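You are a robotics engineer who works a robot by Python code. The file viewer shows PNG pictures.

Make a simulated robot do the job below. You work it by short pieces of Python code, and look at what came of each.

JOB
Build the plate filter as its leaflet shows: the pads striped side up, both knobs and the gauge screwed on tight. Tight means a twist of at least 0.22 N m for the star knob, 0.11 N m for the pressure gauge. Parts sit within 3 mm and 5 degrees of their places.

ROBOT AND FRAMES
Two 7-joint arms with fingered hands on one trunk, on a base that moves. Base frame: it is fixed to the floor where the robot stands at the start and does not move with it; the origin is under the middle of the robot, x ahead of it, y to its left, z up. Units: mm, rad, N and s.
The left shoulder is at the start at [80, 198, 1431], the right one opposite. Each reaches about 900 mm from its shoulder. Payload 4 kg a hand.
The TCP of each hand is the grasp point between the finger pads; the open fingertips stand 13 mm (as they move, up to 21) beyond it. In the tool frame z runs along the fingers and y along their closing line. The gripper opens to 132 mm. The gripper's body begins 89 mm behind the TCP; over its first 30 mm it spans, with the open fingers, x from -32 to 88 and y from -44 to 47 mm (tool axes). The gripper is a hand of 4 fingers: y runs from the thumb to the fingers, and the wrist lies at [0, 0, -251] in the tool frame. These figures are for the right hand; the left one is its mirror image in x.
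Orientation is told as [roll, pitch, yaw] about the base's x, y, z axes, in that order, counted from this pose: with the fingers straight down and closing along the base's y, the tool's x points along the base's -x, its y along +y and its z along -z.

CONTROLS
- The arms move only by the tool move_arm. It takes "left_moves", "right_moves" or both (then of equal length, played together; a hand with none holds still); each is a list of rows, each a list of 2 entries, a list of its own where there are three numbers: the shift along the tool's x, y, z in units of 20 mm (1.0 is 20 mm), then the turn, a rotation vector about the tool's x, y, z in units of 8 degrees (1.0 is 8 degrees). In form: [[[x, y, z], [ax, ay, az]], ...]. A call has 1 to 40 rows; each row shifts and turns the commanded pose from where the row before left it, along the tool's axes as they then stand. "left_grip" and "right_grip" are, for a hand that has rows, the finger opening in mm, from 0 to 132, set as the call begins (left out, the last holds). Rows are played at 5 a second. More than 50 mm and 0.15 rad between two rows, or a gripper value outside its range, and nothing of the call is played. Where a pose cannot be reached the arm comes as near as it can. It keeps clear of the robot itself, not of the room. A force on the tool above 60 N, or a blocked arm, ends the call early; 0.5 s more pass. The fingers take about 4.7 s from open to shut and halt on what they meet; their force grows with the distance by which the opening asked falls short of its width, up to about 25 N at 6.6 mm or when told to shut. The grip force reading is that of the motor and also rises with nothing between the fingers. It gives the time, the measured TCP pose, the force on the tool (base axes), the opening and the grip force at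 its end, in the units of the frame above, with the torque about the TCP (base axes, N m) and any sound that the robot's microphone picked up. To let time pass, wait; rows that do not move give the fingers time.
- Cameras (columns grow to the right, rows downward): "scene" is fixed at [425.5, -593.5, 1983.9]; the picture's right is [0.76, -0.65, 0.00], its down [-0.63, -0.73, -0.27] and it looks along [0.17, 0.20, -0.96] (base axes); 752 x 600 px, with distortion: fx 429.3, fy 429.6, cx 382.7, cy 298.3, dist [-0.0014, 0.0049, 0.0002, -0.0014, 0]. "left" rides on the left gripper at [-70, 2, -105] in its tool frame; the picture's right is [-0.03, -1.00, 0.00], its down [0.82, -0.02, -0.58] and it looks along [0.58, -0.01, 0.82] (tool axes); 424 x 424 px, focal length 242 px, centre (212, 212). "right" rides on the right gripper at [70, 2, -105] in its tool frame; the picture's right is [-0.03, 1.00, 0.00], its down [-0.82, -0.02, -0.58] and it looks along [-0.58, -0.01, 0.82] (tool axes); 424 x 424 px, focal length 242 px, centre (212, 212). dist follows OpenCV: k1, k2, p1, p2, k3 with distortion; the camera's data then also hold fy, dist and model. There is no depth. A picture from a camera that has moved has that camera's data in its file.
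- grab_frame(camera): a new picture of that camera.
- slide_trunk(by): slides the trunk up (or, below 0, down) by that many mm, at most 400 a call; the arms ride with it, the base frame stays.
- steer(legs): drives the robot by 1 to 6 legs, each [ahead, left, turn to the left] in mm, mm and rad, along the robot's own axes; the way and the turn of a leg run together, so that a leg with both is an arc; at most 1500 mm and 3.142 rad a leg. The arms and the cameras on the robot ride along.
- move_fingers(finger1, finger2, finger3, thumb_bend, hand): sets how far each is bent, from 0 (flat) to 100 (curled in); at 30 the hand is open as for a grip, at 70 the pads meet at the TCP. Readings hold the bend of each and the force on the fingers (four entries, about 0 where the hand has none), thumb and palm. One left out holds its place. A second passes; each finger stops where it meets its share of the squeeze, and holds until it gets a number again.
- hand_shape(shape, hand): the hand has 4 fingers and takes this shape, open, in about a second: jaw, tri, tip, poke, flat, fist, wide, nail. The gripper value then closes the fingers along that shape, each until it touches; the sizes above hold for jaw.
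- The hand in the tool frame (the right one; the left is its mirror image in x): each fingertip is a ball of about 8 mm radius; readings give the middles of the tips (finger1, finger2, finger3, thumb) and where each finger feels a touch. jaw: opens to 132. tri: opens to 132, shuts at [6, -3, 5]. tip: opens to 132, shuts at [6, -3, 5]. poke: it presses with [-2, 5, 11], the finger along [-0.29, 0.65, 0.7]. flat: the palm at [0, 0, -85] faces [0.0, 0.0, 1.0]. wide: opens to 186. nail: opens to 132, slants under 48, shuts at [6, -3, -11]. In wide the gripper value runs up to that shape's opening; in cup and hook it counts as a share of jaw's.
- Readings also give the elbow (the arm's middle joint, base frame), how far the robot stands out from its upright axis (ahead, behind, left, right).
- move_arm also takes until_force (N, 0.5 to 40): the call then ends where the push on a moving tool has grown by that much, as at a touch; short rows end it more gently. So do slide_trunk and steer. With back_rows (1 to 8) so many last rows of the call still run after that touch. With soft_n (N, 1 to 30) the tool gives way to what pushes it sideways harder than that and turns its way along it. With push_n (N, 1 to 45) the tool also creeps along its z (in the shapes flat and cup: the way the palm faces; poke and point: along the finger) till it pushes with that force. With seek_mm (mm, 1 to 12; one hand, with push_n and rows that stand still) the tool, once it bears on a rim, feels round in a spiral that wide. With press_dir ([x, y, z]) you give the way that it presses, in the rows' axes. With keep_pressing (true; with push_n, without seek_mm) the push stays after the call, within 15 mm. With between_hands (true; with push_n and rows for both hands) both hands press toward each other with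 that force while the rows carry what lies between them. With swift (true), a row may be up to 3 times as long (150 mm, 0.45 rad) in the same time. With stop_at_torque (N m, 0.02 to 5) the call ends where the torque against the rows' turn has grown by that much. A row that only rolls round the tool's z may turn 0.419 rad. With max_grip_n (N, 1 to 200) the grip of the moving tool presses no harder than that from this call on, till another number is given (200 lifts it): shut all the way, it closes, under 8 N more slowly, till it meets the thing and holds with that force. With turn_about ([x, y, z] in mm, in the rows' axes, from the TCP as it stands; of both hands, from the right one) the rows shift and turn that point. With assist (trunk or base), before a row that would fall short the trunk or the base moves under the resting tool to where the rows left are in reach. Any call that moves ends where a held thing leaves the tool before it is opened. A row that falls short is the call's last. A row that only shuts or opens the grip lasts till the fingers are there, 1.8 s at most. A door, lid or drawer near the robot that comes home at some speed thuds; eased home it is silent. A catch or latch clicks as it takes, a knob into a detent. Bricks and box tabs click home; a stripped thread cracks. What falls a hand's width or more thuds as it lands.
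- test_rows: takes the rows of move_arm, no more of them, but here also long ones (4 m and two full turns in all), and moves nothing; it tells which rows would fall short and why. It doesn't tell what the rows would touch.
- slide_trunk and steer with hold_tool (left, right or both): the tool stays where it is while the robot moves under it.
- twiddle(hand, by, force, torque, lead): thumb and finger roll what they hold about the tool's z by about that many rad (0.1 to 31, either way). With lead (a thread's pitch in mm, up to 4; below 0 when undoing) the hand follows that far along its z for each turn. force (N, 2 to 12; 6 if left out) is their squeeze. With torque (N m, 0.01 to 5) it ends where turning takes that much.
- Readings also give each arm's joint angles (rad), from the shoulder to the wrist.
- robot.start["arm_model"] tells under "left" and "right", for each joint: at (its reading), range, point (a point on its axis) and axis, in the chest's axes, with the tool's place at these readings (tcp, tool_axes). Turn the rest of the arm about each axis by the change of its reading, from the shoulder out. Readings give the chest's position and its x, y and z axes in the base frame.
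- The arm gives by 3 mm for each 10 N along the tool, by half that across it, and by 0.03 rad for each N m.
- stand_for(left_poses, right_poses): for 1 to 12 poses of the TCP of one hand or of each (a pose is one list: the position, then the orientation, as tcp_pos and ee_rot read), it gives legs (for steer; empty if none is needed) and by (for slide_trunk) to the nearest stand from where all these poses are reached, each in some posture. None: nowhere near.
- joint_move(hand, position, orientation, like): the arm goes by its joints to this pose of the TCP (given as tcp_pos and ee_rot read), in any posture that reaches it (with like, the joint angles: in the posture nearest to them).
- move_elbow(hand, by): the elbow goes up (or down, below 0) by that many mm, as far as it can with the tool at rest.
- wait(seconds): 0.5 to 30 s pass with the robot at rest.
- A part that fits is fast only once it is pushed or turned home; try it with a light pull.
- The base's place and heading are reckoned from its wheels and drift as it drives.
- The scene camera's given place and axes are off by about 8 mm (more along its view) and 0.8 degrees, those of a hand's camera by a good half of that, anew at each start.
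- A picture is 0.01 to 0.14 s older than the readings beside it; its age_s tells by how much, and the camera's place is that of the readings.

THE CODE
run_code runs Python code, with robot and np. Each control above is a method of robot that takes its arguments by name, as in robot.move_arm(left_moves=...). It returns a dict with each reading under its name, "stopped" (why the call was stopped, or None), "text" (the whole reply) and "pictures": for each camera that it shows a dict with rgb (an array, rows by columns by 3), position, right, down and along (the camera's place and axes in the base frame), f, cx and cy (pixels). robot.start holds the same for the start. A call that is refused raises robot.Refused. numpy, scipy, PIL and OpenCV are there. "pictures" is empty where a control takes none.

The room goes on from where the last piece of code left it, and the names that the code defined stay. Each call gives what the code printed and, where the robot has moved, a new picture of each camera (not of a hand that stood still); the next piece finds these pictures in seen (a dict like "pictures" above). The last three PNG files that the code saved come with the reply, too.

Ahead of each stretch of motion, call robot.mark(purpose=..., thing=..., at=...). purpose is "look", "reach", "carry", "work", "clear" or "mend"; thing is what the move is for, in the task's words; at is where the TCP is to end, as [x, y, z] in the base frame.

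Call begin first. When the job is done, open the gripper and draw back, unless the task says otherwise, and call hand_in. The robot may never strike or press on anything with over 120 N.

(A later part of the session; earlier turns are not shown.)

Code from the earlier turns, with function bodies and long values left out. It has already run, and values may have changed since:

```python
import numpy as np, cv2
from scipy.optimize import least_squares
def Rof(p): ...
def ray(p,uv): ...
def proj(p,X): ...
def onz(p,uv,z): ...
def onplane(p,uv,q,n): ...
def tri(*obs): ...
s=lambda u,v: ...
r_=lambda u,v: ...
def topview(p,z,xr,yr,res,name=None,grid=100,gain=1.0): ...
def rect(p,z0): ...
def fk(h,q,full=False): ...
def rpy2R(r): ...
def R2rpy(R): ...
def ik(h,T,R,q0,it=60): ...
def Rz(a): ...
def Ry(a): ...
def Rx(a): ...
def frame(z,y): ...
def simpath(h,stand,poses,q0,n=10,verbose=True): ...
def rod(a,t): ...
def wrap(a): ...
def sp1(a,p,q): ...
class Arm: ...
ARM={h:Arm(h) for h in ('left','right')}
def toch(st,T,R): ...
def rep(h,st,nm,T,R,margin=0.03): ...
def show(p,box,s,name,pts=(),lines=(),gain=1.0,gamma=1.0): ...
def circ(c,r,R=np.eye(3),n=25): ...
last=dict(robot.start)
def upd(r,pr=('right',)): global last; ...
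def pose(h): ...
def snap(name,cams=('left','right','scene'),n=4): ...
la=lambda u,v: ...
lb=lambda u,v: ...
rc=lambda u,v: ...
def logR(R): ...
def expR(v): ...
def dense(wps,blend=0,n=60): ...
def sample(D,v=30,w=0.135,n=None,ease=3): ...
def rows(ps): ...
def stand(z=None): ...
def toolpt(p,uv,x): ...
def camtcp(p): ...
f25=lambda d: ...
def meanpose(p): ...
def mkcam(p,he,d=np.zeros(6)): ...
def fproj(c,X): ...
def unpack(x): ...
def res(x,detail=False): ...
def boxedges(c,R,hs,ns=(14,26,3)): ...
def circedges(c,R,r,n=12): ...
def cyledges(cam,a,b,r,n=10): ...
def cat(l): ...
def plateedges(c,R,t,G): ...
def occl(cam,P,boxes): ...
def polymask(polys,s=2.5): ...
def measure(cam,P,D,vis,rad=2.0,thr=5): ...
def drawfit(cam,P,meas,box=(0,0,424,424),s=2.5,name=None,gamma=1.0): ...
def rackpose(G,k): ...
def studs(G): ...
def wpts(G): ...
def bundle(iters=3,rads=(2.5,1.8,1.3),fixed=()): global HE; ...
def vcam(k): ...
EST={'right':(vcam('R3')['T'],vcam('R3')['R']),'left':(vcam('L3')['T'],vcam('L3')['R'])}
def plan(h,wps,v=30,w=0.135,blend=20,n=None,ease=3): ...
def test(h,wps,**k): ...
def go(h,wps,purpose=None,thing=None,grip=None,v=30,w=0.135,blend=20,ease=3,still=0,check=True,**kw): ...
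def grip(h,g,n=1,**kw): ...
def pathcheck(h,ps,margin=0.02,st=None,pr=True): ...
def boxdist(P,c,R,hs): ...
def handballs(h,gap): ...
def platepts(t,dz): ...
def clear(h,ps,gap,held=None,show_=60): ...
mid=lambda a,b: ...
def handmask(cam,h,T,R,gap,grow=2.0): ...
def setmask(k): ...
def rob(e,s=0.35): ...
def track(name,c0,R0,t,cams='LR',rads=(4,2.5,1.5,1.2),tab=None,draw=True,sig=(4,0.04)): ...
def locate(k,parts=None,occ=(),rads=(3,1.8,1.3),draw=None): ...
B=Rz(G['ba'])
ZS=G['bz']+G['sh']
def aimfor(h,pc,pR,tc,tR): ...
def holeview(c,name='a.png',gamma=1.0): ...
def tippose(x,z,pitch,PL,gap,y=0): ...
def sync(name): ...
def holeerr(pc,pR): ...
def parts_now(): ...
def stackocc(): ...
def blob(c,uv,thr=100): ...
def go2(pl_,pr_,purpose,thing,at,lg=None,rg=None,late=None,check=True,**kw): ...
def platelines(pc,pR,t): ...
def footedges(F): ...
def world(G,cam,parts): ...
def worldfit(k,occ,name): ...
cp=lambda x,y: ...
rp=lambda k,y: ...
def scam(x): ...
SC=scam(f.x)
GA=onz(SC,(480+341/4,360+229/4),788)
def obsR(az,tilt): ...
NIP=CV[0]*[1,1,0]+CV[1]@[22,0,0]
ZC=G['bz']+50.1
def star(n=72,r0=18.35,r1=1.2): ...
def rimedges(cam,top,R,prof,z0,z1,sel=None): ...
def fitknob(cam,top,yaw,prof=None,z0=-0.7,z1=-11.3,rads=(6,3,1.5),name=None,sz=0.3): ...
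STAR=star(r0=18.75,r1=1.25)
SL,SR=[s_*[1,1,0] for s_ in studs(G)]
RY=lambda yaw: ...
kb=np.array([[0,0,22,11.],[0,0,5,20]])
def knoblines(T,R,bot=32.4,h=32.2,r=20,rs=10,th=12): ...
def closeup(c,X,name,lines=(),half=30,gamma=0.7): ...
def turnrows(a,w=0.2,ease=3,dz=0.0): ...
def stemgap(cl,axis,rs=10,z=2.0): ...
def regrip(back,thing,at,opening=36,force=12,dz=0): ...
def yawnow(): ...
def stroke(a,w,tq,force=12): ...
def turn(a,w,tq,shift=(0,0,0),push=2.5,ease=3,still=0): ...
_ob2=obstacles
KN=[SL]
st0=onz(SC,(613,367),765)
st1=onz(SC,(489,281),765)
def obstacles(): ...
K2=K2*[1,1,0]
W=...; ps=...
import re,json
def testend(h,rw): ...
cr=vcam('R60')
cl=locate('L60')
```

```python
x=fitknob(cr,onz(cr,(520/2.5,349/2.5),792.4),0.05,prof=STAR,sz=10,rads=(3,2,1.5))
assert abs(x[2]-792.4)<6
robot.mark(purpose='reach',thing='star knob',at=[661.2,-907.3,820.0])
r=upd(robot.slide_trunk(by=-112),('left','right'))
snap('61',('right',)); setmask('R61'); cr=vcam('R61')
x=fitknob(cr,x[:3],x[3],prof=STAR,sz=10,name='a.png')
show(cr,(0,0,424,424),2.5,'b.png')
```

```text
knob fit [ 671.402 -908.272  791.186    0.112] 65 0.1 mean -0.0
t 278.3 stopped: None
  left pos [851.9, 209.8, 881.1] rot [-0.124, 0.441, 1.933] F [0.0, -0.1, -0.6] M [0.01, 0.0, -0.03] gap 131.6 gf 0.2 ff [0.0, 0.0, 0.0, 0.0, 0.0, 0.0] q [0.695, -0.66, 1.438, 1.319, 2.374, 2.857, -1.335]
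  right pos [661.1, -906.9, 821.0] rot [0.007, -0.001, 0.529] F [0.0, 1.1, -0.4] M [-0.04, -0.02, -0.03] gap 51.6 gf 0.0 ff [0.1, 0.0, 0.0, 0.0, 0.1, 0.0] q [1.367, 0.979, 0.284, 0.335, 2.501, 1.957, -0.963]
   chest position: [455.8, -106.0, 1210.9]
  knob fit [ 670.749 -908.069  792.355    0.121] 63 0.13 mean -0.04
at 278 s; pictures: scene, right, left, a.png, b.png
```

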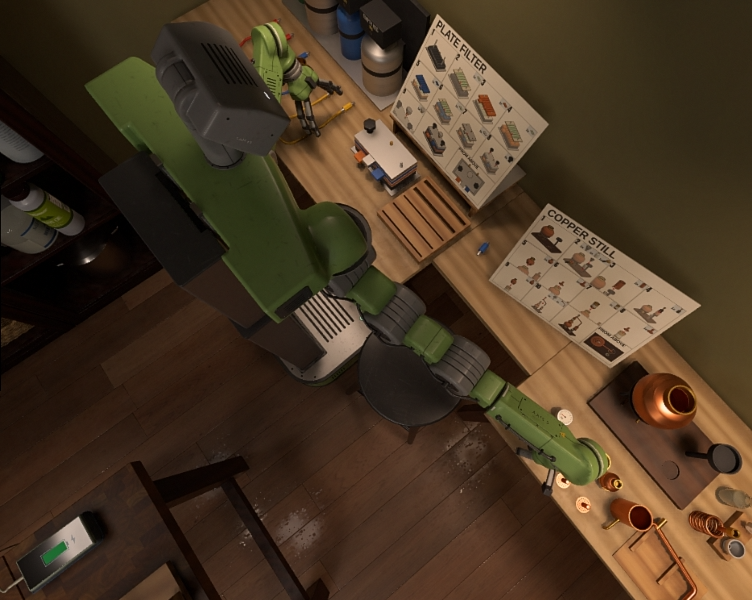

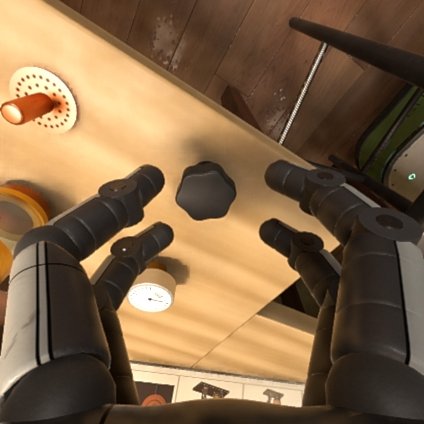

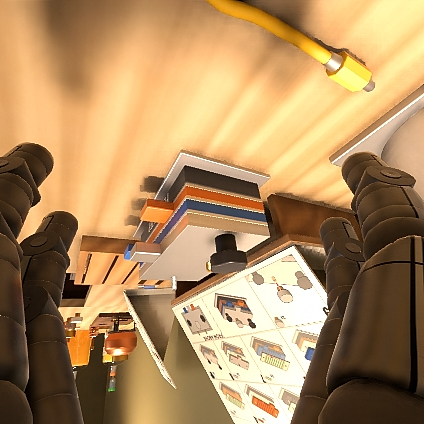

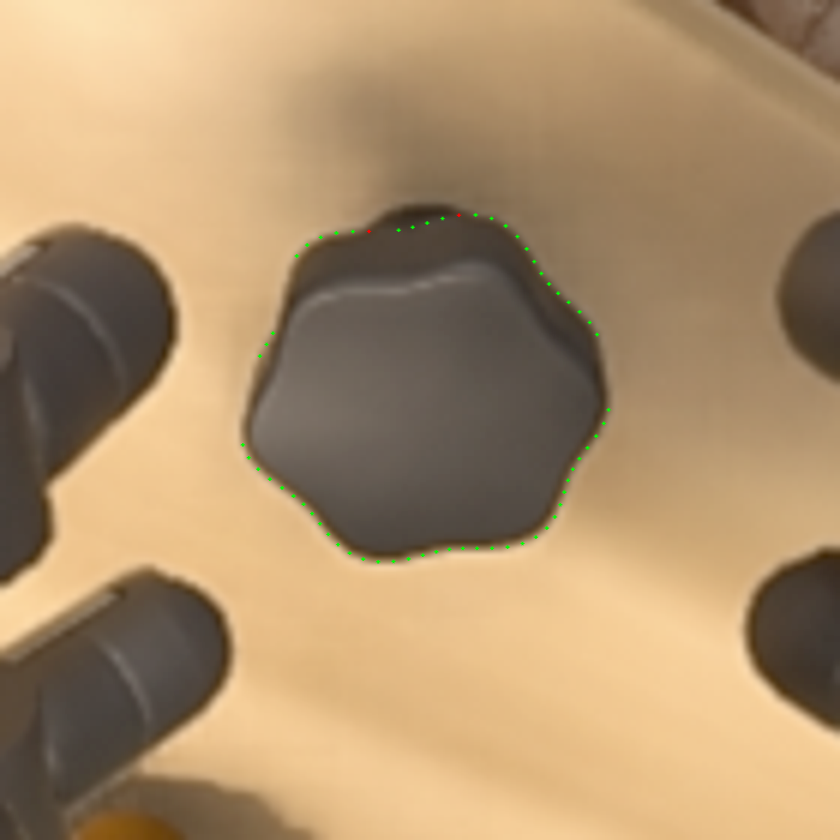

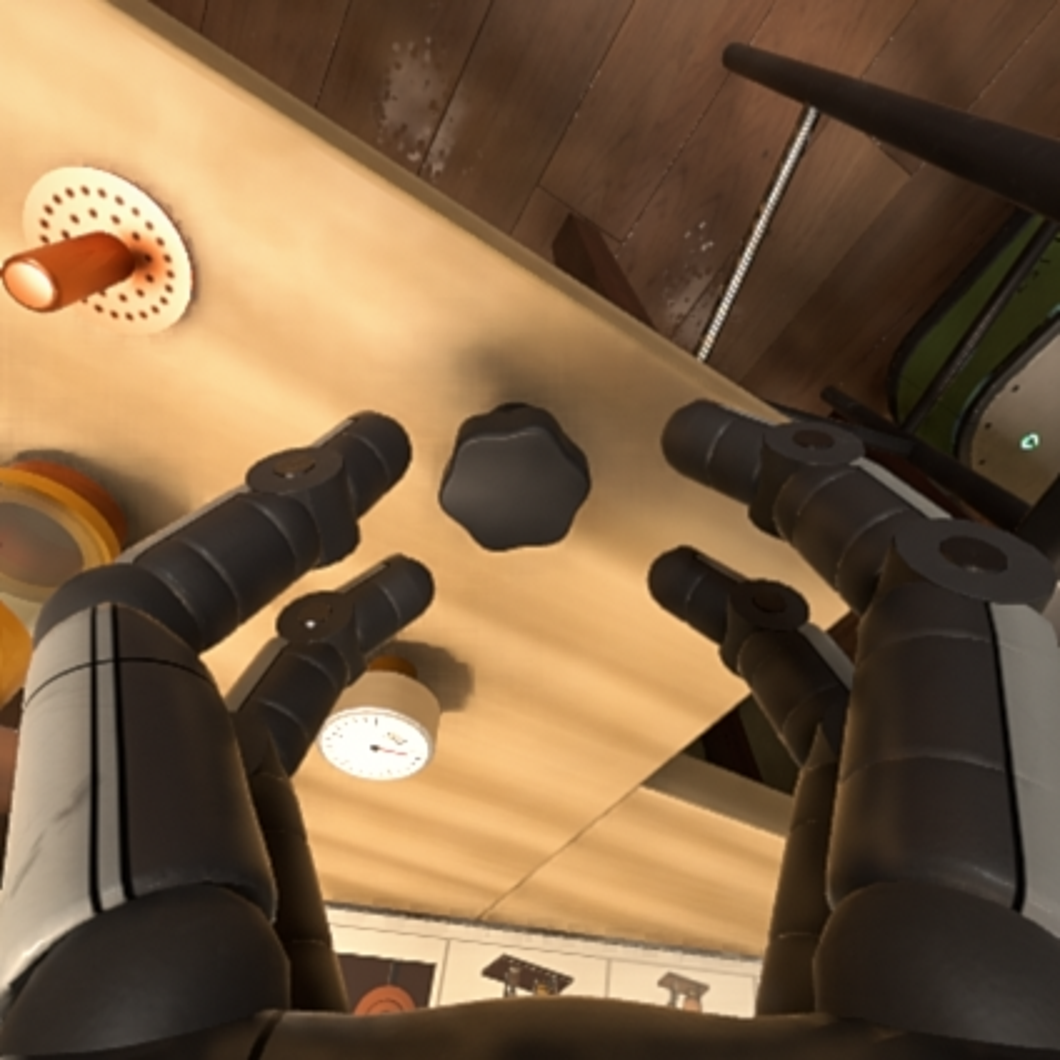

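```python
print('gauge',tri((vcam('R60'),(422/2.5,557/2.5)),(cr,(375/2.5,747/2.5))),tri((vcam('R60'),(422/2.5,557/2.5)),(cr,(375/2.5,747/2.5)),(SC,(480+341/4,360+229/4))))
EST['right']=(cr['T'],cr['R']); RK=RY(x[3]-np.pi/3); kp=x[:3]+[0,0,-0.7]
W=[(kp+[0,0,16],RK),(kp,RK)]
t=test('right',W,v=8,blend=4); print(t[:300])
assert t.startswith('every')
r=go('right',W,'reach','star knob',grip=37,v=8,blend=4,until_force=4)
snap('62',('right',)); setmask('R62'); cr=vcam('R62')
x=fitknob(cr,x[:3],x[3],prof=STAR,sz=10,name='a.png'); print('in tool',cr['R'].T@(x[:3]-cr['T']),R2rpy(cr['R']))
```

```text
gauge (array([ 788.579, -903.101,  792.078]), [0.1, 0.1]) (array([ 784.189, -903.509,  795.448]), [1.5, 0.5, 1.5])
every row is in reach
right fingertips at the last pose, as now bent (base frame): [[636.0, -892.0, 786.0], [665.0, -871.0, 786.0], [705.0, -923.0, 786.0], [676.0, -945.0, 786.0]]
t 280.4 stopped: None
  right pos [670.5, -908.0, 791.1] rot [-0.004, 0.002, 0.648] F [-0.6, 0.8, -0.1] M [-0.02, 0.0, -0.04] gap 37.2 gf 0.0 ff [0.1, 0.0, 0.0, 0.0, 0.0, 0.0] q [1.351, 1.065, 0.124, 0.318, 2.573, 1.815, -0.998]
   right joints allow a turn about the tool's z of: [4.014, -2.094]
   chest position: [456.1, -106.2, 1211.0]
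  rows 7 reading - aim [-0.249  0.069 -0.555] [-0.004 -0.001  0.003]
  knob fit [ 669.409 -907.658  792.94     0.121] 63 0.19 mean -0.01
in tool [ 0.079  0.822 -0.963] [-0.003  0.002  0.647]
at 280 s; pictures: scene, right, a.png
```

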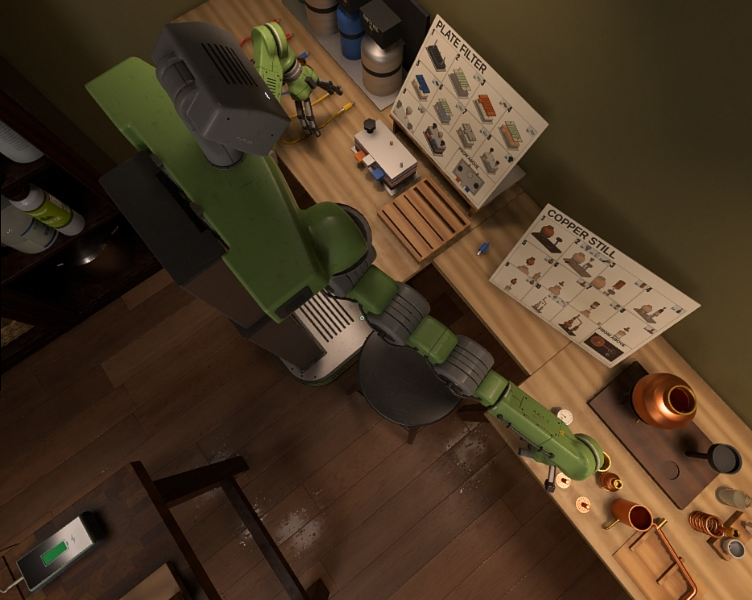

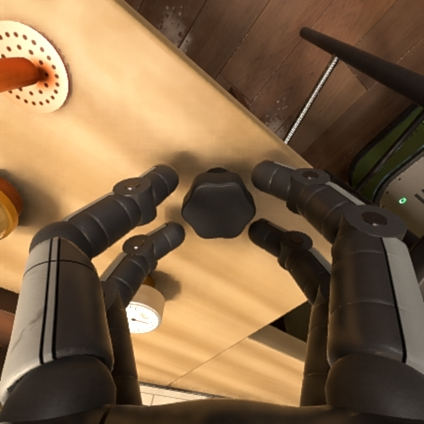

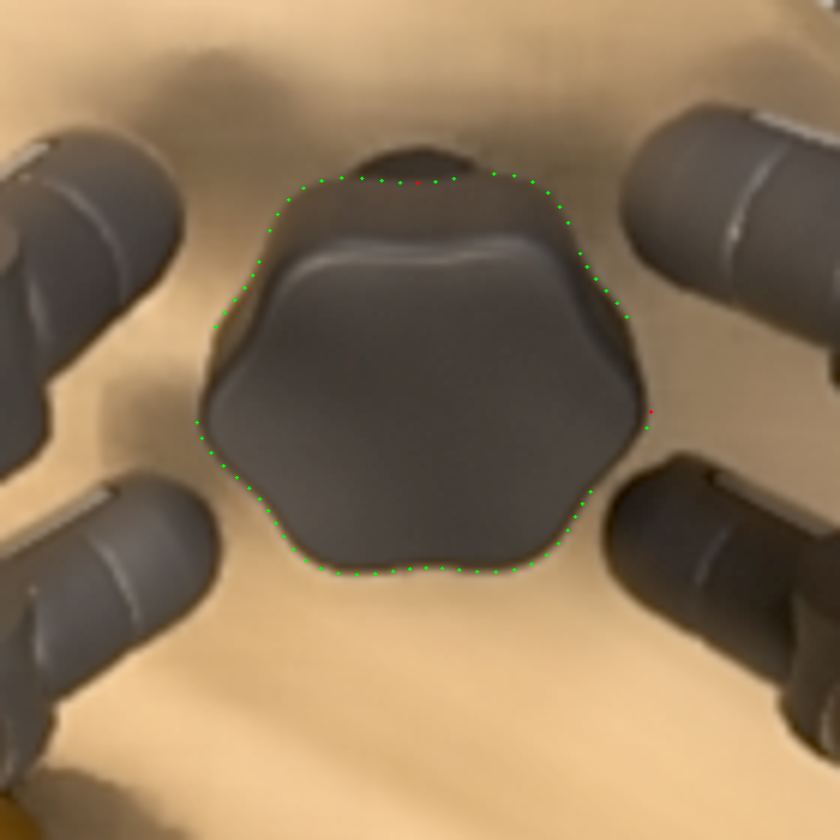

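```python
EST['right']=(cr['T'],cr['R'])
r=go('right',[(cr['T']+cr['R']@[0,0.8,0],cr['R'])],'reach','star knob',grip=0,v=4,ease=1,still=7,max_grip_n=12)
assert min(np.array(r['right_finger forces'])[[0,1,2,4]])>2
robot.mark(purpose='carry',thing='star knob',at=[670.0,-908.0,904.0])
r=upd(robot.slide_trunk(by=112),('left','right'))
snap('63',('right',)); cr=vcam('R63'); EST['right']=(cr['T'],cr['R'])
def fixaim(h,W,tipz=5,**k):
    # turn the estimate so that the robot's own dry run ends where it should
    ps=plan(h,W,**k); ok,e=testend(h,rows(ps)); T0,R0=EST[h]; tm=np.array(last[h+'_fingertips']).mean(0)
    want=ps[-1][0]+ps[-1][1]@tm-T0; got=e-T0; print('  dry run',ok,'off',(got-want).round(1))
    if ok: EST[h]=(T0,expR(np.cross(want,got)/(want@want))@R0)
    return ok
W=[((745,-760,905),RY(-0.5)),((820,-540,900),RY(0.3)),((890,-230,915),RY(1.6)),(SR+[-4,-15,918],RY(2.42)),(SR+[0,0,900],RY(2.5))]
kw=dict(v=34,w=0.14,ease=5,blend=20)
print(fixaim('right',W,**kw)); ps=plan('right',W,**kw); clear('right',ps,19,kb,50); print(len(ps),testend('right',rows(ps)),SR)
```

```text
t 282.9 stopped: None
  right pos [670.6, -907.0, 791.0] rot [-0.002, 0.002, 0.648] F [0.3, -0.2, -0.5] M [0.01, 0.03, 0.01] gap 22.7 gf 8.1 ff [8.6, 5.8, 6.5, 0.2, 6.9, 0.0] q [1.353, 1.052, 0.134, 0.321, 2.571, 1.819, -1.0]
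   right joints allow a turn about the tool's z of: [4.014, -2.094]
   chest position: [456.1, -106.3, 1211.0]
  rows 8 reading - aim [ 1.113  0.631 -0.977] [0.001 0.001 0.001]
t 284.8 stopped: None
  left pos [851.0, 208.6, 992.4] rot [-0.124, 0.441, 1.933] F [-0.4, -0.1, 0.2] M [0.03, 0.02, -0.01] gap 131.6 gf 0.0 ff [0.0, 0.0, 0.0, 0.0, 0.1, 0.1] q [0.693, -0.682, 1.487, 1.288, 2.389, 2.84, -1.319]
  right pos [670.3, -906.6, 901.9] rot [-0.002, 0.002, 0.648] F [-0.2, -0.1, -1.1] M [-0.04, 0.02, 0.01] gap 21.7 gf 8.5 ff [8.8, 5.7, 6.0, 0.1, 6.7, 0.0] q [1.351, 1.038, 0.195, 0.274, 2.571, 1.819, -1.0]
   chest position: [457.3, -106.4, 1317.5]
  dry run True off [-2.5  0.6 -1.1]
True
  clear ('hand', 'stillparts') (np.float64(48.3), array([ 670., -907.,  902.]))
  clear ('hand', 'leaflet2') (np.float64(41.8), array([ 837., -466.,  904.]))
  clear ('hand', 'studR') (np.float64(35.0), array([927., -65., 901.]))
  clear ('hand', 'base') (np.float64(47.6), array([927., -65., 901.]))
  clear ('held', 'studR') (np.float64(10.1), array([927., -65., 901.]))
  clear ('held', 'base') (np.float64(27.6), array([927., -65., 901.]))
34 (True, array([927.5 , -64.  , 895.25])) [926.872 -64.234   0.   ]
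at 285 s; pictures: scene, right, left
```

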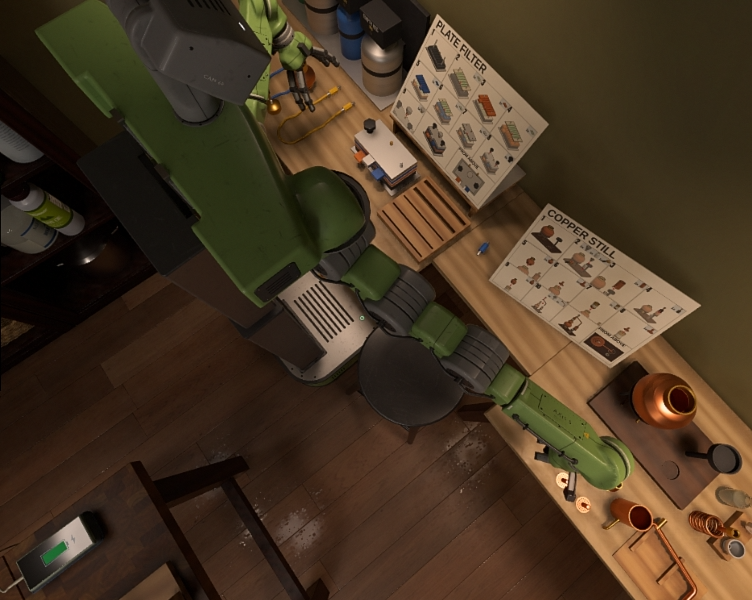

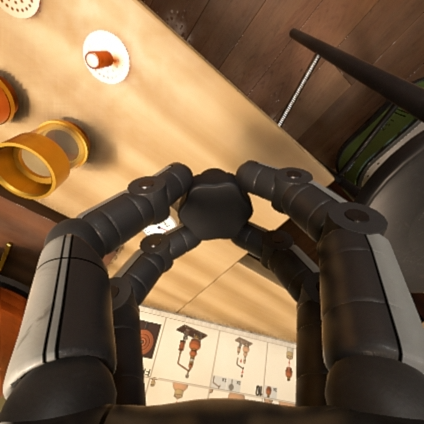

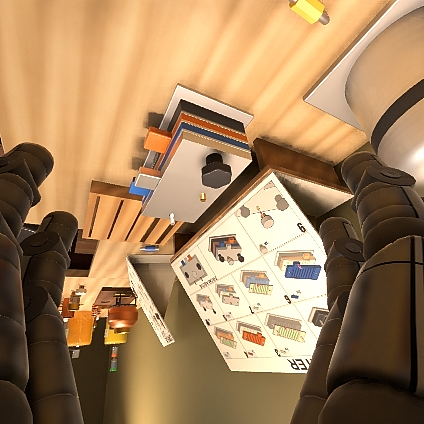

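```python
r=go('right',W,'carry','star knob',**kw)
snap('64',('left','right'))
def kocc(): return [(k+[0,0,ZC+16],B,(21,21,17)) for k in KN]+[(pose('right')[0]-[0,0,15],B,(22,22,18))]
cl=locate('L64',occ=kocc()); cr=locate('R64',occ=kocc(),draw='a.png'); KB=31.3
closeup(cl,SR+[0,0,868],'b.png',knoblines(cr['T'],cr['R'],KB)+[circ(SR+[0,0,ZS],3.1),circ(SR+[0,0,ZC],4)],20)
closeup(cr,SR+[0,0,880],'c.png',knoblines(cr['T'],cr['R'],KB)+[circ(SR+[0,0,ZC],4)],60,0.5)
print(SR,cr['T']+cr['R']@[0,0,KB])
```

```text
t 288.9 stopped: stopped in row 19 (right hand): the arm was blocked (upper arm on the robot's body); the commanded pose is now the measured one
  right pos [844.8, -442.7, 908.4] rot [0.004, 0.01, 2.276] F [0.4, 0.1, -0.5] M [-0.01, -0.05, 0.0] gap 21.3 gf 12.5 ff [14.0, 10.3, 9.9, 0.0, 12.6, 0.0] q [0.422, -0.773, 1.628, 0.981, 2.285, 2.313, -1.979]
   right joints allow a turn about the tool's z of: [5.411, 0.0]
   the right upper arm leant on something, up to 57 N
   chest position: [457.3, -105.0, 1317.8]
   hardest press of base, trunk or arm so far: 54 N
   stops so far: 1
   stopped in row 19 (right hand): the arm was blocked (upper arm on the robot's body); the commanded pose is now the measured one
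  rows 33 reading - aim [ -82.072 -378.466    8.4  ] [-0.004 -0.012 -1.795]
  L64 d [ 0.919  0.534 -0.604 -0.001 -0.     0.001] 360 0.23 tcp [852.4 209.3 991.6] [-0.124  0.442  1.934]
  R64 d [-0.009 -0.194 -0.362 -0.     0.    -0.   ] 2 0.13 tcp [ 843.8 -443.   908.1] [0.004 0.009 2.276]
[926.872 -64.234   0.   ] [ 843.934 -443.283  876.842]
at 289 s; hardest press of base, trunk or arm so far: 54 N; pictures: scene, right, a.png, b.png, c.png
```

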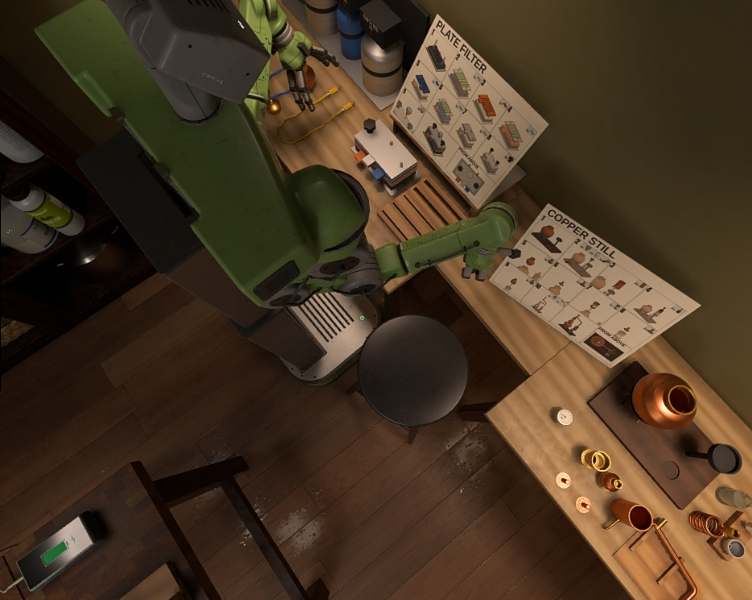

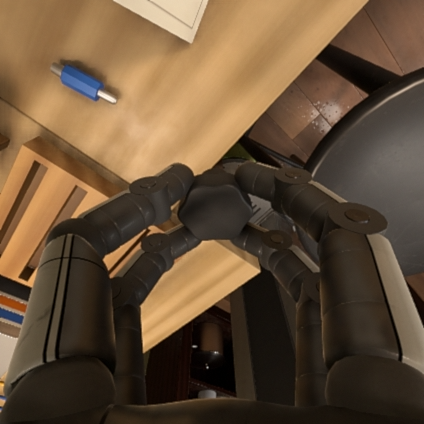

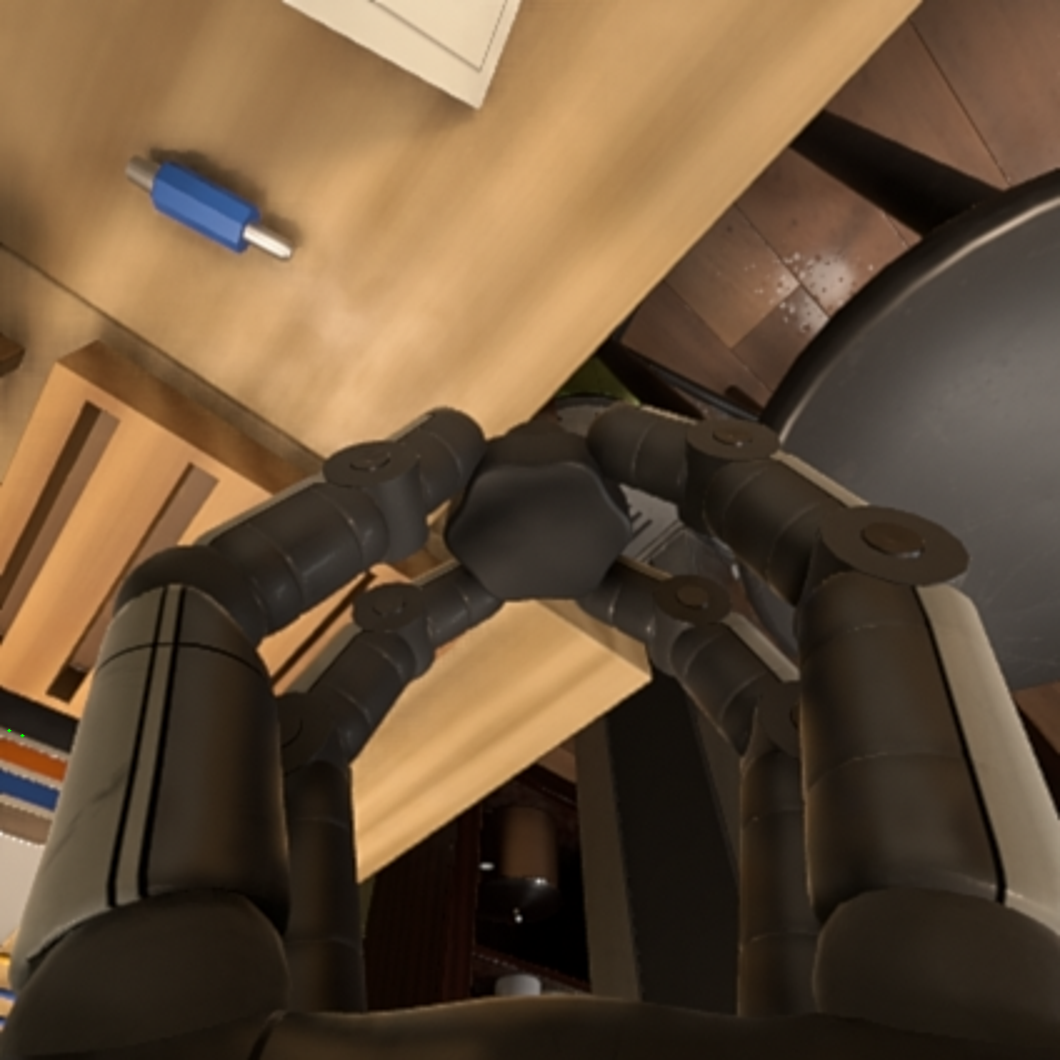

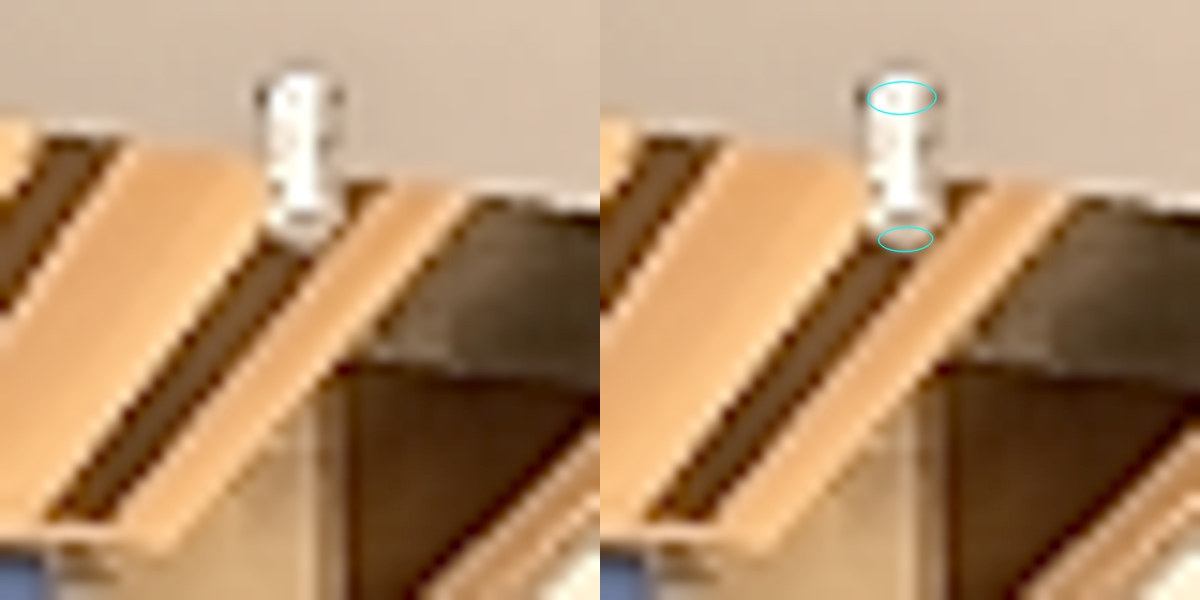

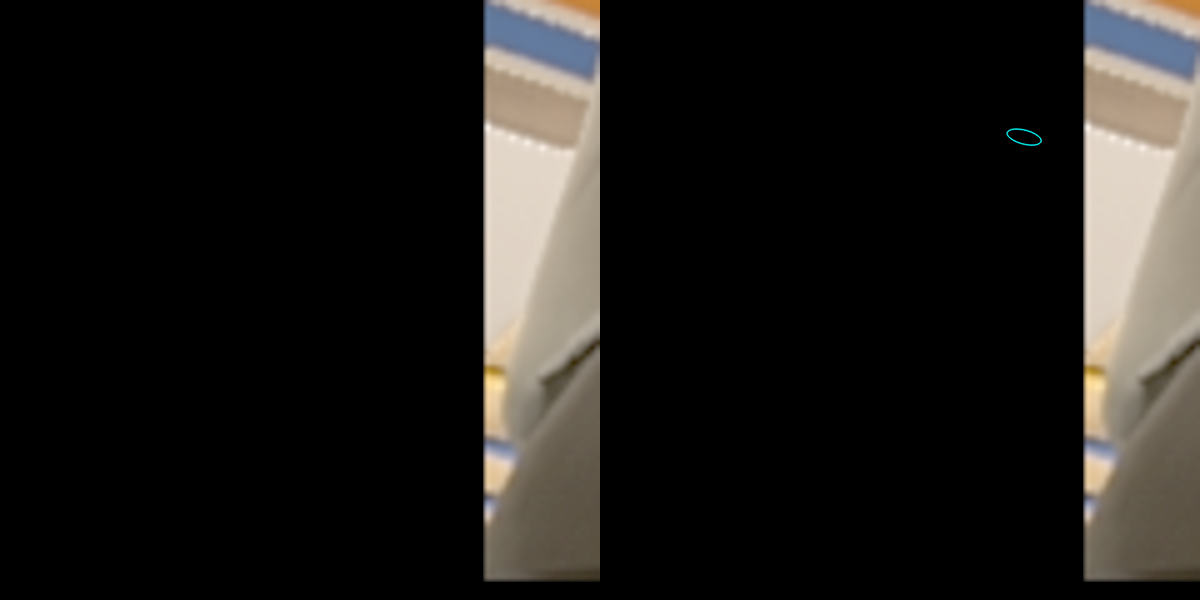

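```python
cr=vcam('R64'); EST['right']=(cr['T'],cr['R'])
print('leaflet corner',tri((cr,(481/2.5,108/2.5)),(SC,(489,281))))
def worst(ps,st=None):
    st=st or stand()
    for T,R in ps:
        so=[q for _,q in ARM['right'].sols(*toch(st,T,R),0.0,np.radians(np.arange(-40,40,1))) if q[5]>0]
        print('  ',T.round(),'r',round(np.hypot(T[0]-st[0]-78,T[1]-st[1]+197)),*(['none'] if not so else ['q1',round(so[0][0],2),'q2',round(min(q[1] for q in so),2),round(max(q[1] for q in so),2)]))
W=[((874,-442,912),RY(0.8)),((918,-385,916),RY(1.1)),((940,-260,918),RY(1.75)),(SR+[2,-15,918],RY(2.42)),(SR+[0,0,900],RY(2.5))]
kw=dict(v=26,w=0.12,ease=5,blend=20)
print(fixaim('right',W,**kw)); ps=plan('right',W,**kw); clear('right',ps,19,kb,50); print(len(ps),testend('right',rows(ps)),SR); worst(ps[:12])
```

```text
leaflet corner (array([ 905.   , -491.129,  764.763]), [1.6, 1.6])
  dry run True off [ 0.9 -0.8  0. ]
True
  clear ('hand', 'leaflet2') (np.float64(-0.2), array([ 901., -407.,  914.]))
  clear ('hand', 'studR') (np.float64(35.5), array([927., -66., 902.]))
  clear ('hand', 'base') (np.float64(48.5), array([927., -66., 902.]))
  clear ('held', 'leaflet2') (np.float64(36.1), array([ 884., -429.,  913.]))
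  clear ('held', 'studR') (np.float64(11.0), array([927., -66., 902.]))
  clear ('held', 'base') (np.float64(28.5), array([927., -66., 902.]))
23 (True, array([926.5, -64.5, 895.5])) [926.872 -64.234   0.   ]
   [ 844. -443.  909.] r 339 q1 0.42 q2 -0.78 -0.46
   [ 847. -443.  909.] r 342 q1 0.42 q2 -0.76 -0.45
   [ 856. -442.  910.] r 350 q1 0.41 q2 -0.72 -0.41
   [ 869. -439.  911.] r 361 q1 0.39 q2 -0.66 -0.36
   [ 884. -429.  913.] r 371 q1 0.35 q2 -0.62 -0.32
   [ 899. -410.  914.] r 379 q1 0.29 q2 -0.57 -0.28
   [ 913. -389.  916.] r 388 q1 0.23 q2 -0.52 -0.24
   [ 921. -367.  916.] r 391 q1 0.17 q2 -0.5 -0.23
   [ 925. -344.  917.] r 392 q1 0.11 q2 -0.5 -0.22
   [ 929. -322.  917.] r 394 q1 0.05 q2 -0.5 -0.21
   [ 933. -300.  917.] r 398 q1 -0.01 q2 -0.48 -0.2
   [ 937. -277.  918.] r 402 q1 -0.06 q2 -0.45 -0.17
at 289 s; hardest press of base, trunk or arm so far: 54 N; pictures: scene
```

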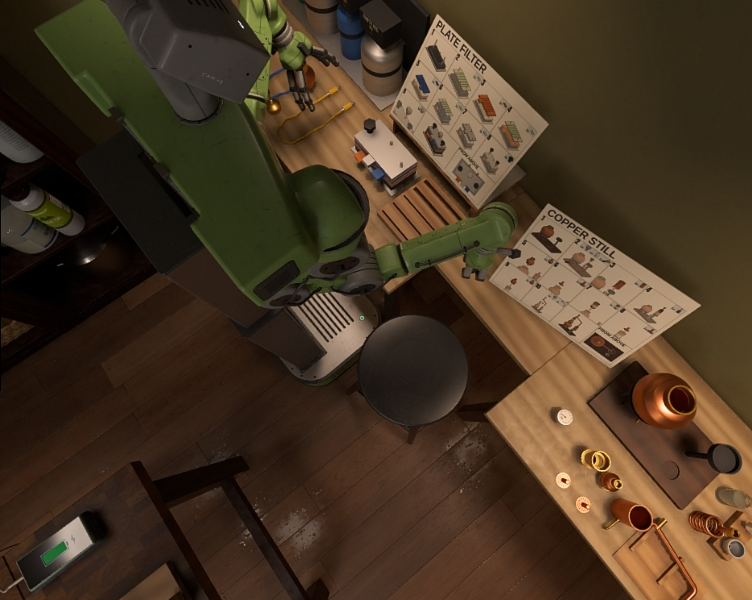

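```python
uv2=[(547,204),(701,306),(613,367),(489,281)]
f=least_squares(lambda p:(proj(SC,rect(p,765))-uv2).ravel(),[905,-491,0.2,0.5,420,300]); LF2=rect(f.x,765); print(f.x,np.abs(f.fun).max(),LF2); LP=f.x.copy()
_ob3=obstacles
def obstacles():
    o=_ob3(); o['leaflet2']=(LF2.mean(0),Rz(LP[2])@Ry(LP[3]),np.array([4,LP[4]/2,LP[5]/2])); return o
W=[((870,-436,912),RY(0.85)),((912,-370,916),RY(1.3)),((935,-260,918),RY(1.85)),(SR+[2,-15,918],RY(2.42)),(SR+[0,0,900],RY(2.5))]
ps=plan('right',W,**kw); clear('right',ps,19,kb,70); print(len(ps),testend('right',rows(ps))); worst(ps[:10])
```

```text
[ 906.965 -491.866    0.207    0.519  420.817  295.722] 0.5967936376903822 [[1050.57  -461.753 1021.753]
 [1136.937 -873.612 1021.753]
 [ 993.332 -903.726  765.   ]
 [ 906.965 -491.866  765.   ]]
  clear ('hand', 'leaflet2') (np.float64(64.8), array([ 897., -394.,  915.]))
  clear ('hand', 'studR') (np.float64(34.6), array([927., -64., 900.]))
  clear ('hand', 'base') (np.float64(46.7), array([927., -64., 900.]))
  clear ('hand', 'nip') (np.float64(60.4), array([927., -64., 900.]))
  clear ('held', 'base') (np.float64(26.7), array([927., -64., 900.]))
  clear ('held', 'studR') (np.float64(9.2), array([927., -64., 900.]))
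  clear ('held', 'butab') (np.float64(66.1), array([927., -64., 900.]))
  clear ('held', 'nip') (np.float64(66.7), array([927., -64., 900.]))
23 (True, array([926.5 , -64.5 , 895.25]))
   [ 844. -443.  909.] r 339 q1 0.42 q2 -0.78 -0.46
   [ 847. -442.  909.] r 342 q1 0.42 q2 -0.77 -0.45
   [ 854. -440.  910.] r 347 q1 0.41 q2 -0.74 -0.43
   [ 864. -436.  911.] r 355 q1 0.38 q2 -0.69 -0.39
   [ 875. -426.  912.] r 362 q1 0.35 q2 -0.65 -0.36
   [ 886. -410.  914.] r 367 q1 0.3 q2 -0.63 -0.34
   [ 897. -393.  915.] r 373 q1 0.25 q2 -0.59 -0.31
   [ 908. -375.  916.] r 380 q1 0.19 q2 -0.57 -0.28
   [ 915. -354.  916.] r 384 q1 0.13 q2 -0.55 -0.27
   [ 920. -330.  917.] r 386 q1 0.07 q2 -0.54 -0.26
at 289 s; hardest press of base, trunk or arm so far: 54 N; pictures: scene
```

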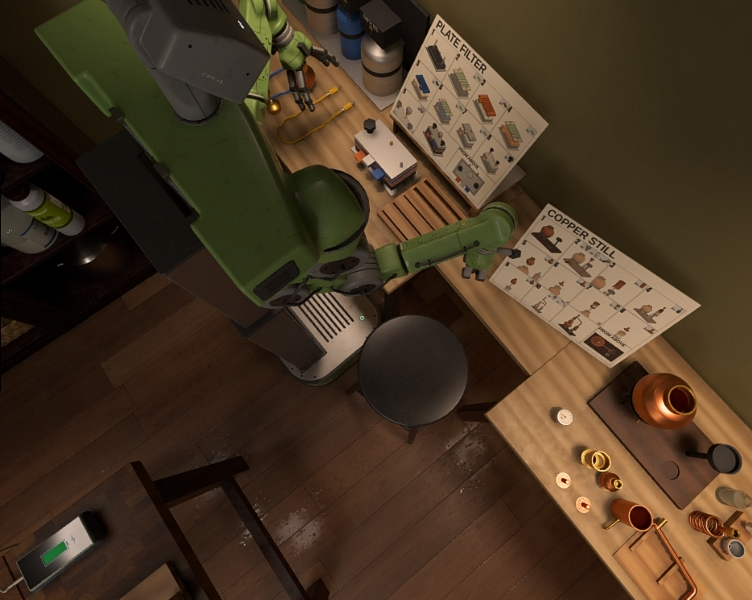

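```python
W=[((882,-445,912),RY(0.8)),((928,-380,916),RY(1.2)),((945,-255,918),RY(1.8)),(SR+[2,-15,918],RY(2.42)),(SR+[0,0,900],RY(2.5))]
ps=plan('right',W,**kw); clear('right',ps,19,kb,60)
r=go('right',W,'mend','star knob',**kw)
assert r['stopped'] is None
snap('65',('left','right'))
cl=locate('L65',occ=kocc()); cr=locate('R65',occ=kocc(),draw='a.png')
closeup(cl,SR+[0,0,868],'b.png',knoblines(cr['T'],cr['R'],KB)+[circ(SR+[0,0,ZS],3.1),circ(SR+[0,0,ZC],4)],20)
closeup(cr,SR+[0,0,880],'c.png',knoblines(cr['T'],cr['R'],KB)+[circ(SR+[0,0,ZC],4)],60,0.5)
print(SR,cr['T']+cr['R']@[0,0,KB])
```

```text
clear ('hand', 'leaflet2') (np.float64(48.3), array([ 914., -399.,  915.]))
  clear ('hand', 'studR') (np.float64(35.6), array([927., -66., 902.]))
  clear ('hand', 'base') (np.float64(48.5), array([927., -66., 902.]))
  clear ('held', 'studR') (np.float64(11.1), array([927., -66., 902.]))
  clear ('held', 'base') (np.float64(28.5), array([927., -66., 902.]))
t 293.8 stopped: None
  right pos [926.9, -64.7, 898.9] rot [-0.004, 0.004, -2.212] F [1.2, 0.1, 0.2] M [-0.01, 0.04, 0.02] gap 21.9 gf 8.5 ff [10.1, 6.7, 7.7, 0.0, 9.2, 0.0] q [-0.545, -0.127, 1.389, 0.494, 2.379, 2.187, -2.726]
   right joints allow a turn about the tool's z of: [6.109, -0.349]
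   the right upper arm leant on something, up to 44 N
   chest position: [458.2, -104.0, 1313.3]
   hardest press of base, trunk or arm so far: 54 N
   stops so far: 1
  rows 22 reading - aim [ 0.028 -0.466 -1.1  ] [0.006 0.001 0.   ]
  L65 d [ 0.396  0.435 -0.645 -0.001 -0.     0.   ] 357 0.23 tcp [852.3 210.2 991.5] [-0.124  0.443  1.935]
  R65 d [ 1.578  0.907  0.259  0.001 -0.001  0.001] 44 0.19 tcp [927.4 -63.6 900.2] [-0.004  0.004 -2.211]
[926.872 -64.234   0.   ] [927.421 -63.478 868.948]
at 294 s; hardest press of base, trunk or arm so far: 54 N; pictures: scene, right, a.png, b.png, c.png
```

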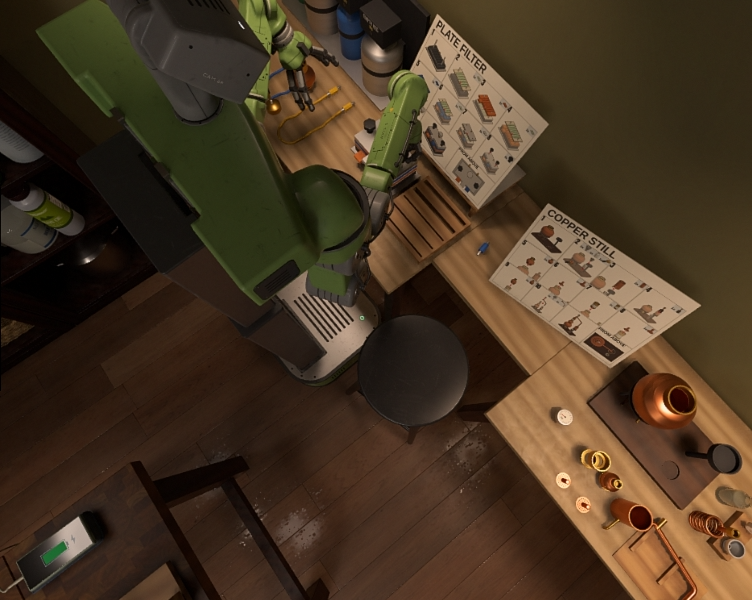

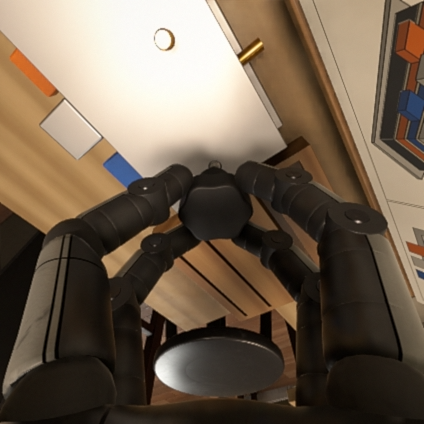

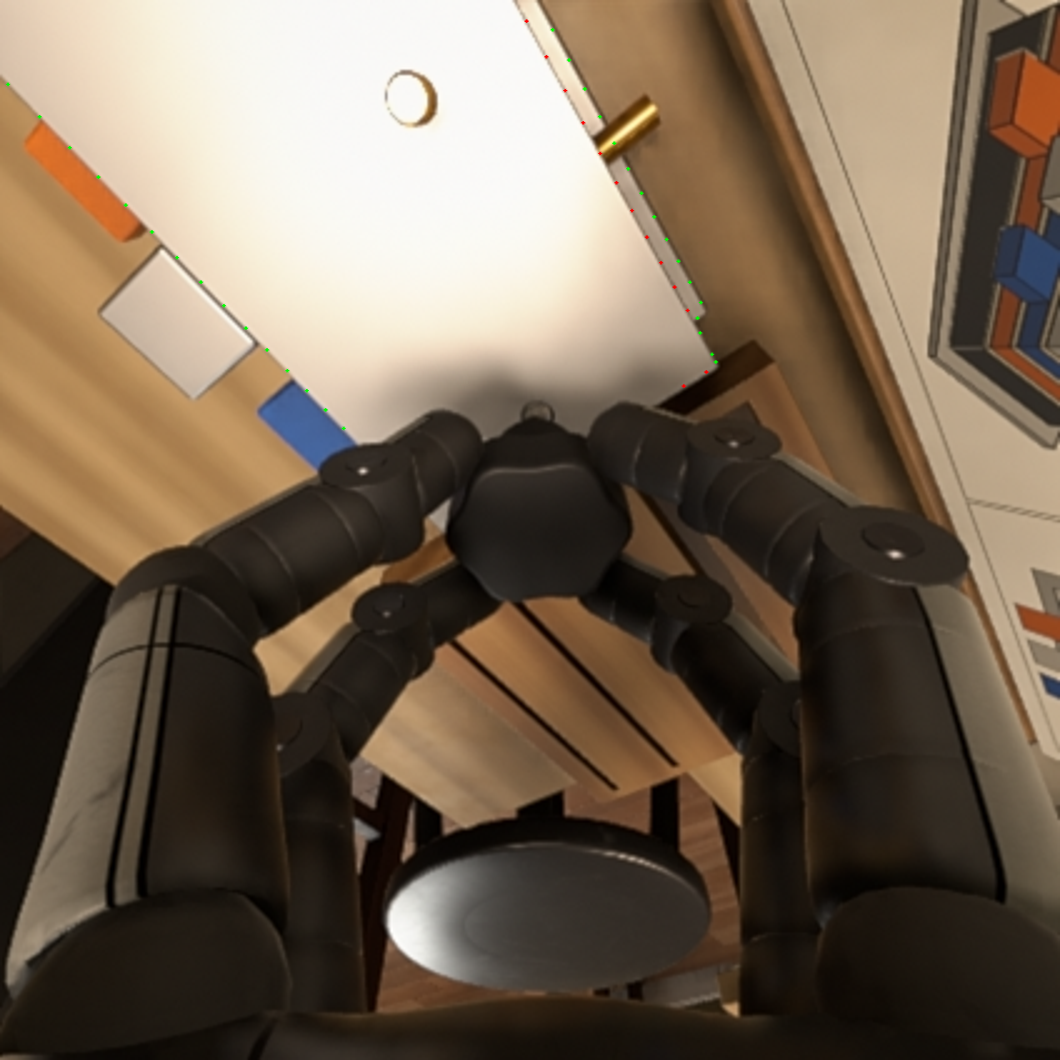

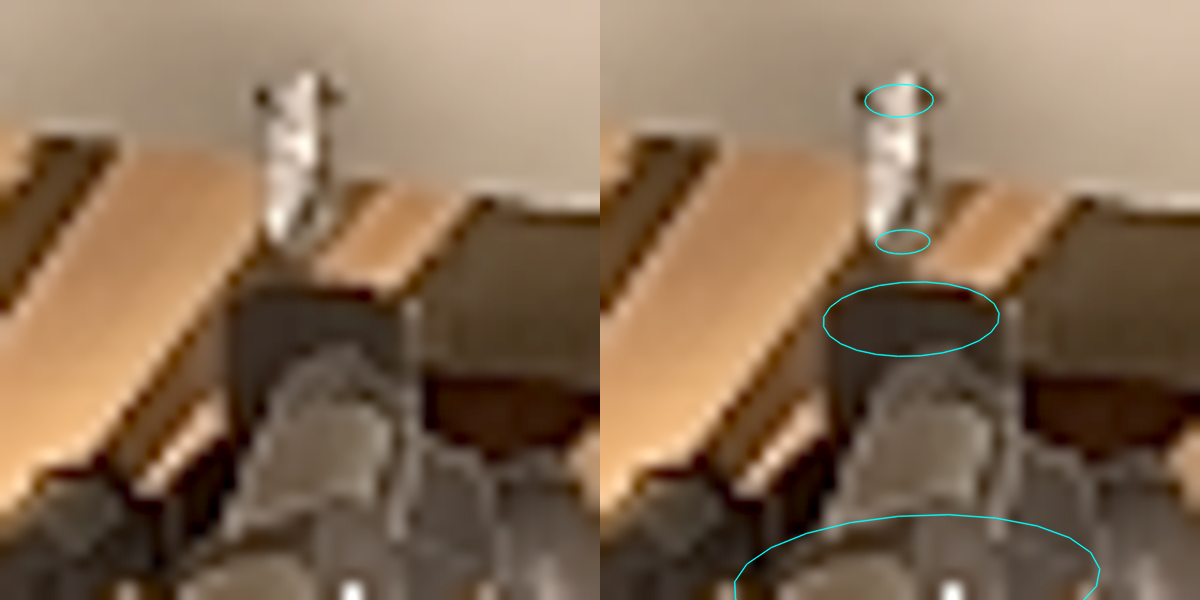

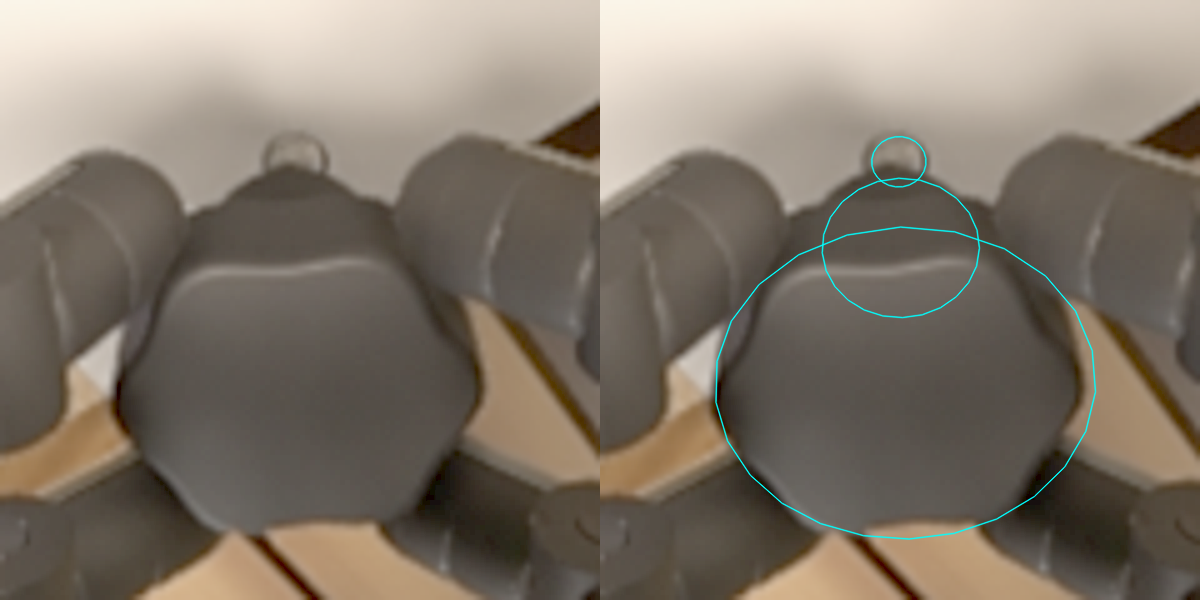

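```python
import inspect
print(cr['T'],cr['R'],EST['right'],pose('right'))
```

```text
[927.442 -63.645 900.248] [[ 0.597  0.802 -0.001]
 [ 0.802 -0.597  0.005]
 [ 0.004 -0.004 -1.   ]] (array([926.872, -64.234, 900.   ]), array([[ 0.598,  0.801,  0.   ],
       [ 0.801, -0.598,  0.   ],
       [ 0.   ,  0.   , -1.   ]])) (array([926.9, -64.7, 898.9]), array([[ 0.598,  0.801, -0.001],
       [ 0.801, -0.598,  0.006],
       [ 0.004, -0.004, -1.   ]]))
at 294 s; hardest press of base, trunk or arm so far: 54 N; pictures: none, as the robot has not moved
```

```python
EST['right']=(cr['T'],cr['R'])
T1=cr['T']+[-1.1,-1.5,-8.0]
r=go('right',[(T1,RY(2.5))],'carry','star knob',v=4,until_force=3)
snap('70')
cl=locate('L70',occ=kocc()); cr=locate('R70',occ=kocc())
SR3=np.r_[SR[:2],0]
ln=knoblines(cr['T'],cr['R'],KB)+[circ(SR3+[0,0,ZS],4),circ(SR3+[0,0,cr['T'][2]-KB],10)]
closeup(cl,SR3+[0,0,ZS+5],'a.png',ln,30)
closeup(cr,SR3+[0,0,ZS+5],'b.png',ln,40)
```

```text
t 296.1 stopped: None
  right pos [925.8, -67.2, 892.6] rot [-0.001, -0.001, -2.212] F [-0.7, 0.7, 0.4] M [0.01, 0.04, -0.01] gap 21.1 gf 8.8 ff [10.1, 6.4, 6.8, 0.0, 8.3, 0.1] q [-0.543, -0.141, 1.379, 0.506, 2.388, 2.168, -2.716]
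   right joints allow a turn about the tool's z of: [6.109, -0.349]
   chest position: [458.3, -104.0, 1313.3]
   hardest press of base, trunk or arm so far: 54 N
   stops so far: 1
  rows 5 reading - aim [-0.542 -2.055  0.352] [-0.     0.001  0.   ]
  L70 d [ 0.308  0.241 -0.602 -0.001 -0.     0.   ] 352 0.21 tcp [852.3 209.9 991.4] [-0.124  0.443  1.935]
  R70 d [ 0.954  0.76  -0.191  0.    -0.     0.   ] 41 0.12 tcp [925.8 -65.7 892.5] [-0.001 -0.    -2.211]
at 296 s; hardest press of base, trunk or arm so far: 54 N; pictures: scene, right, a.png, b.png
```

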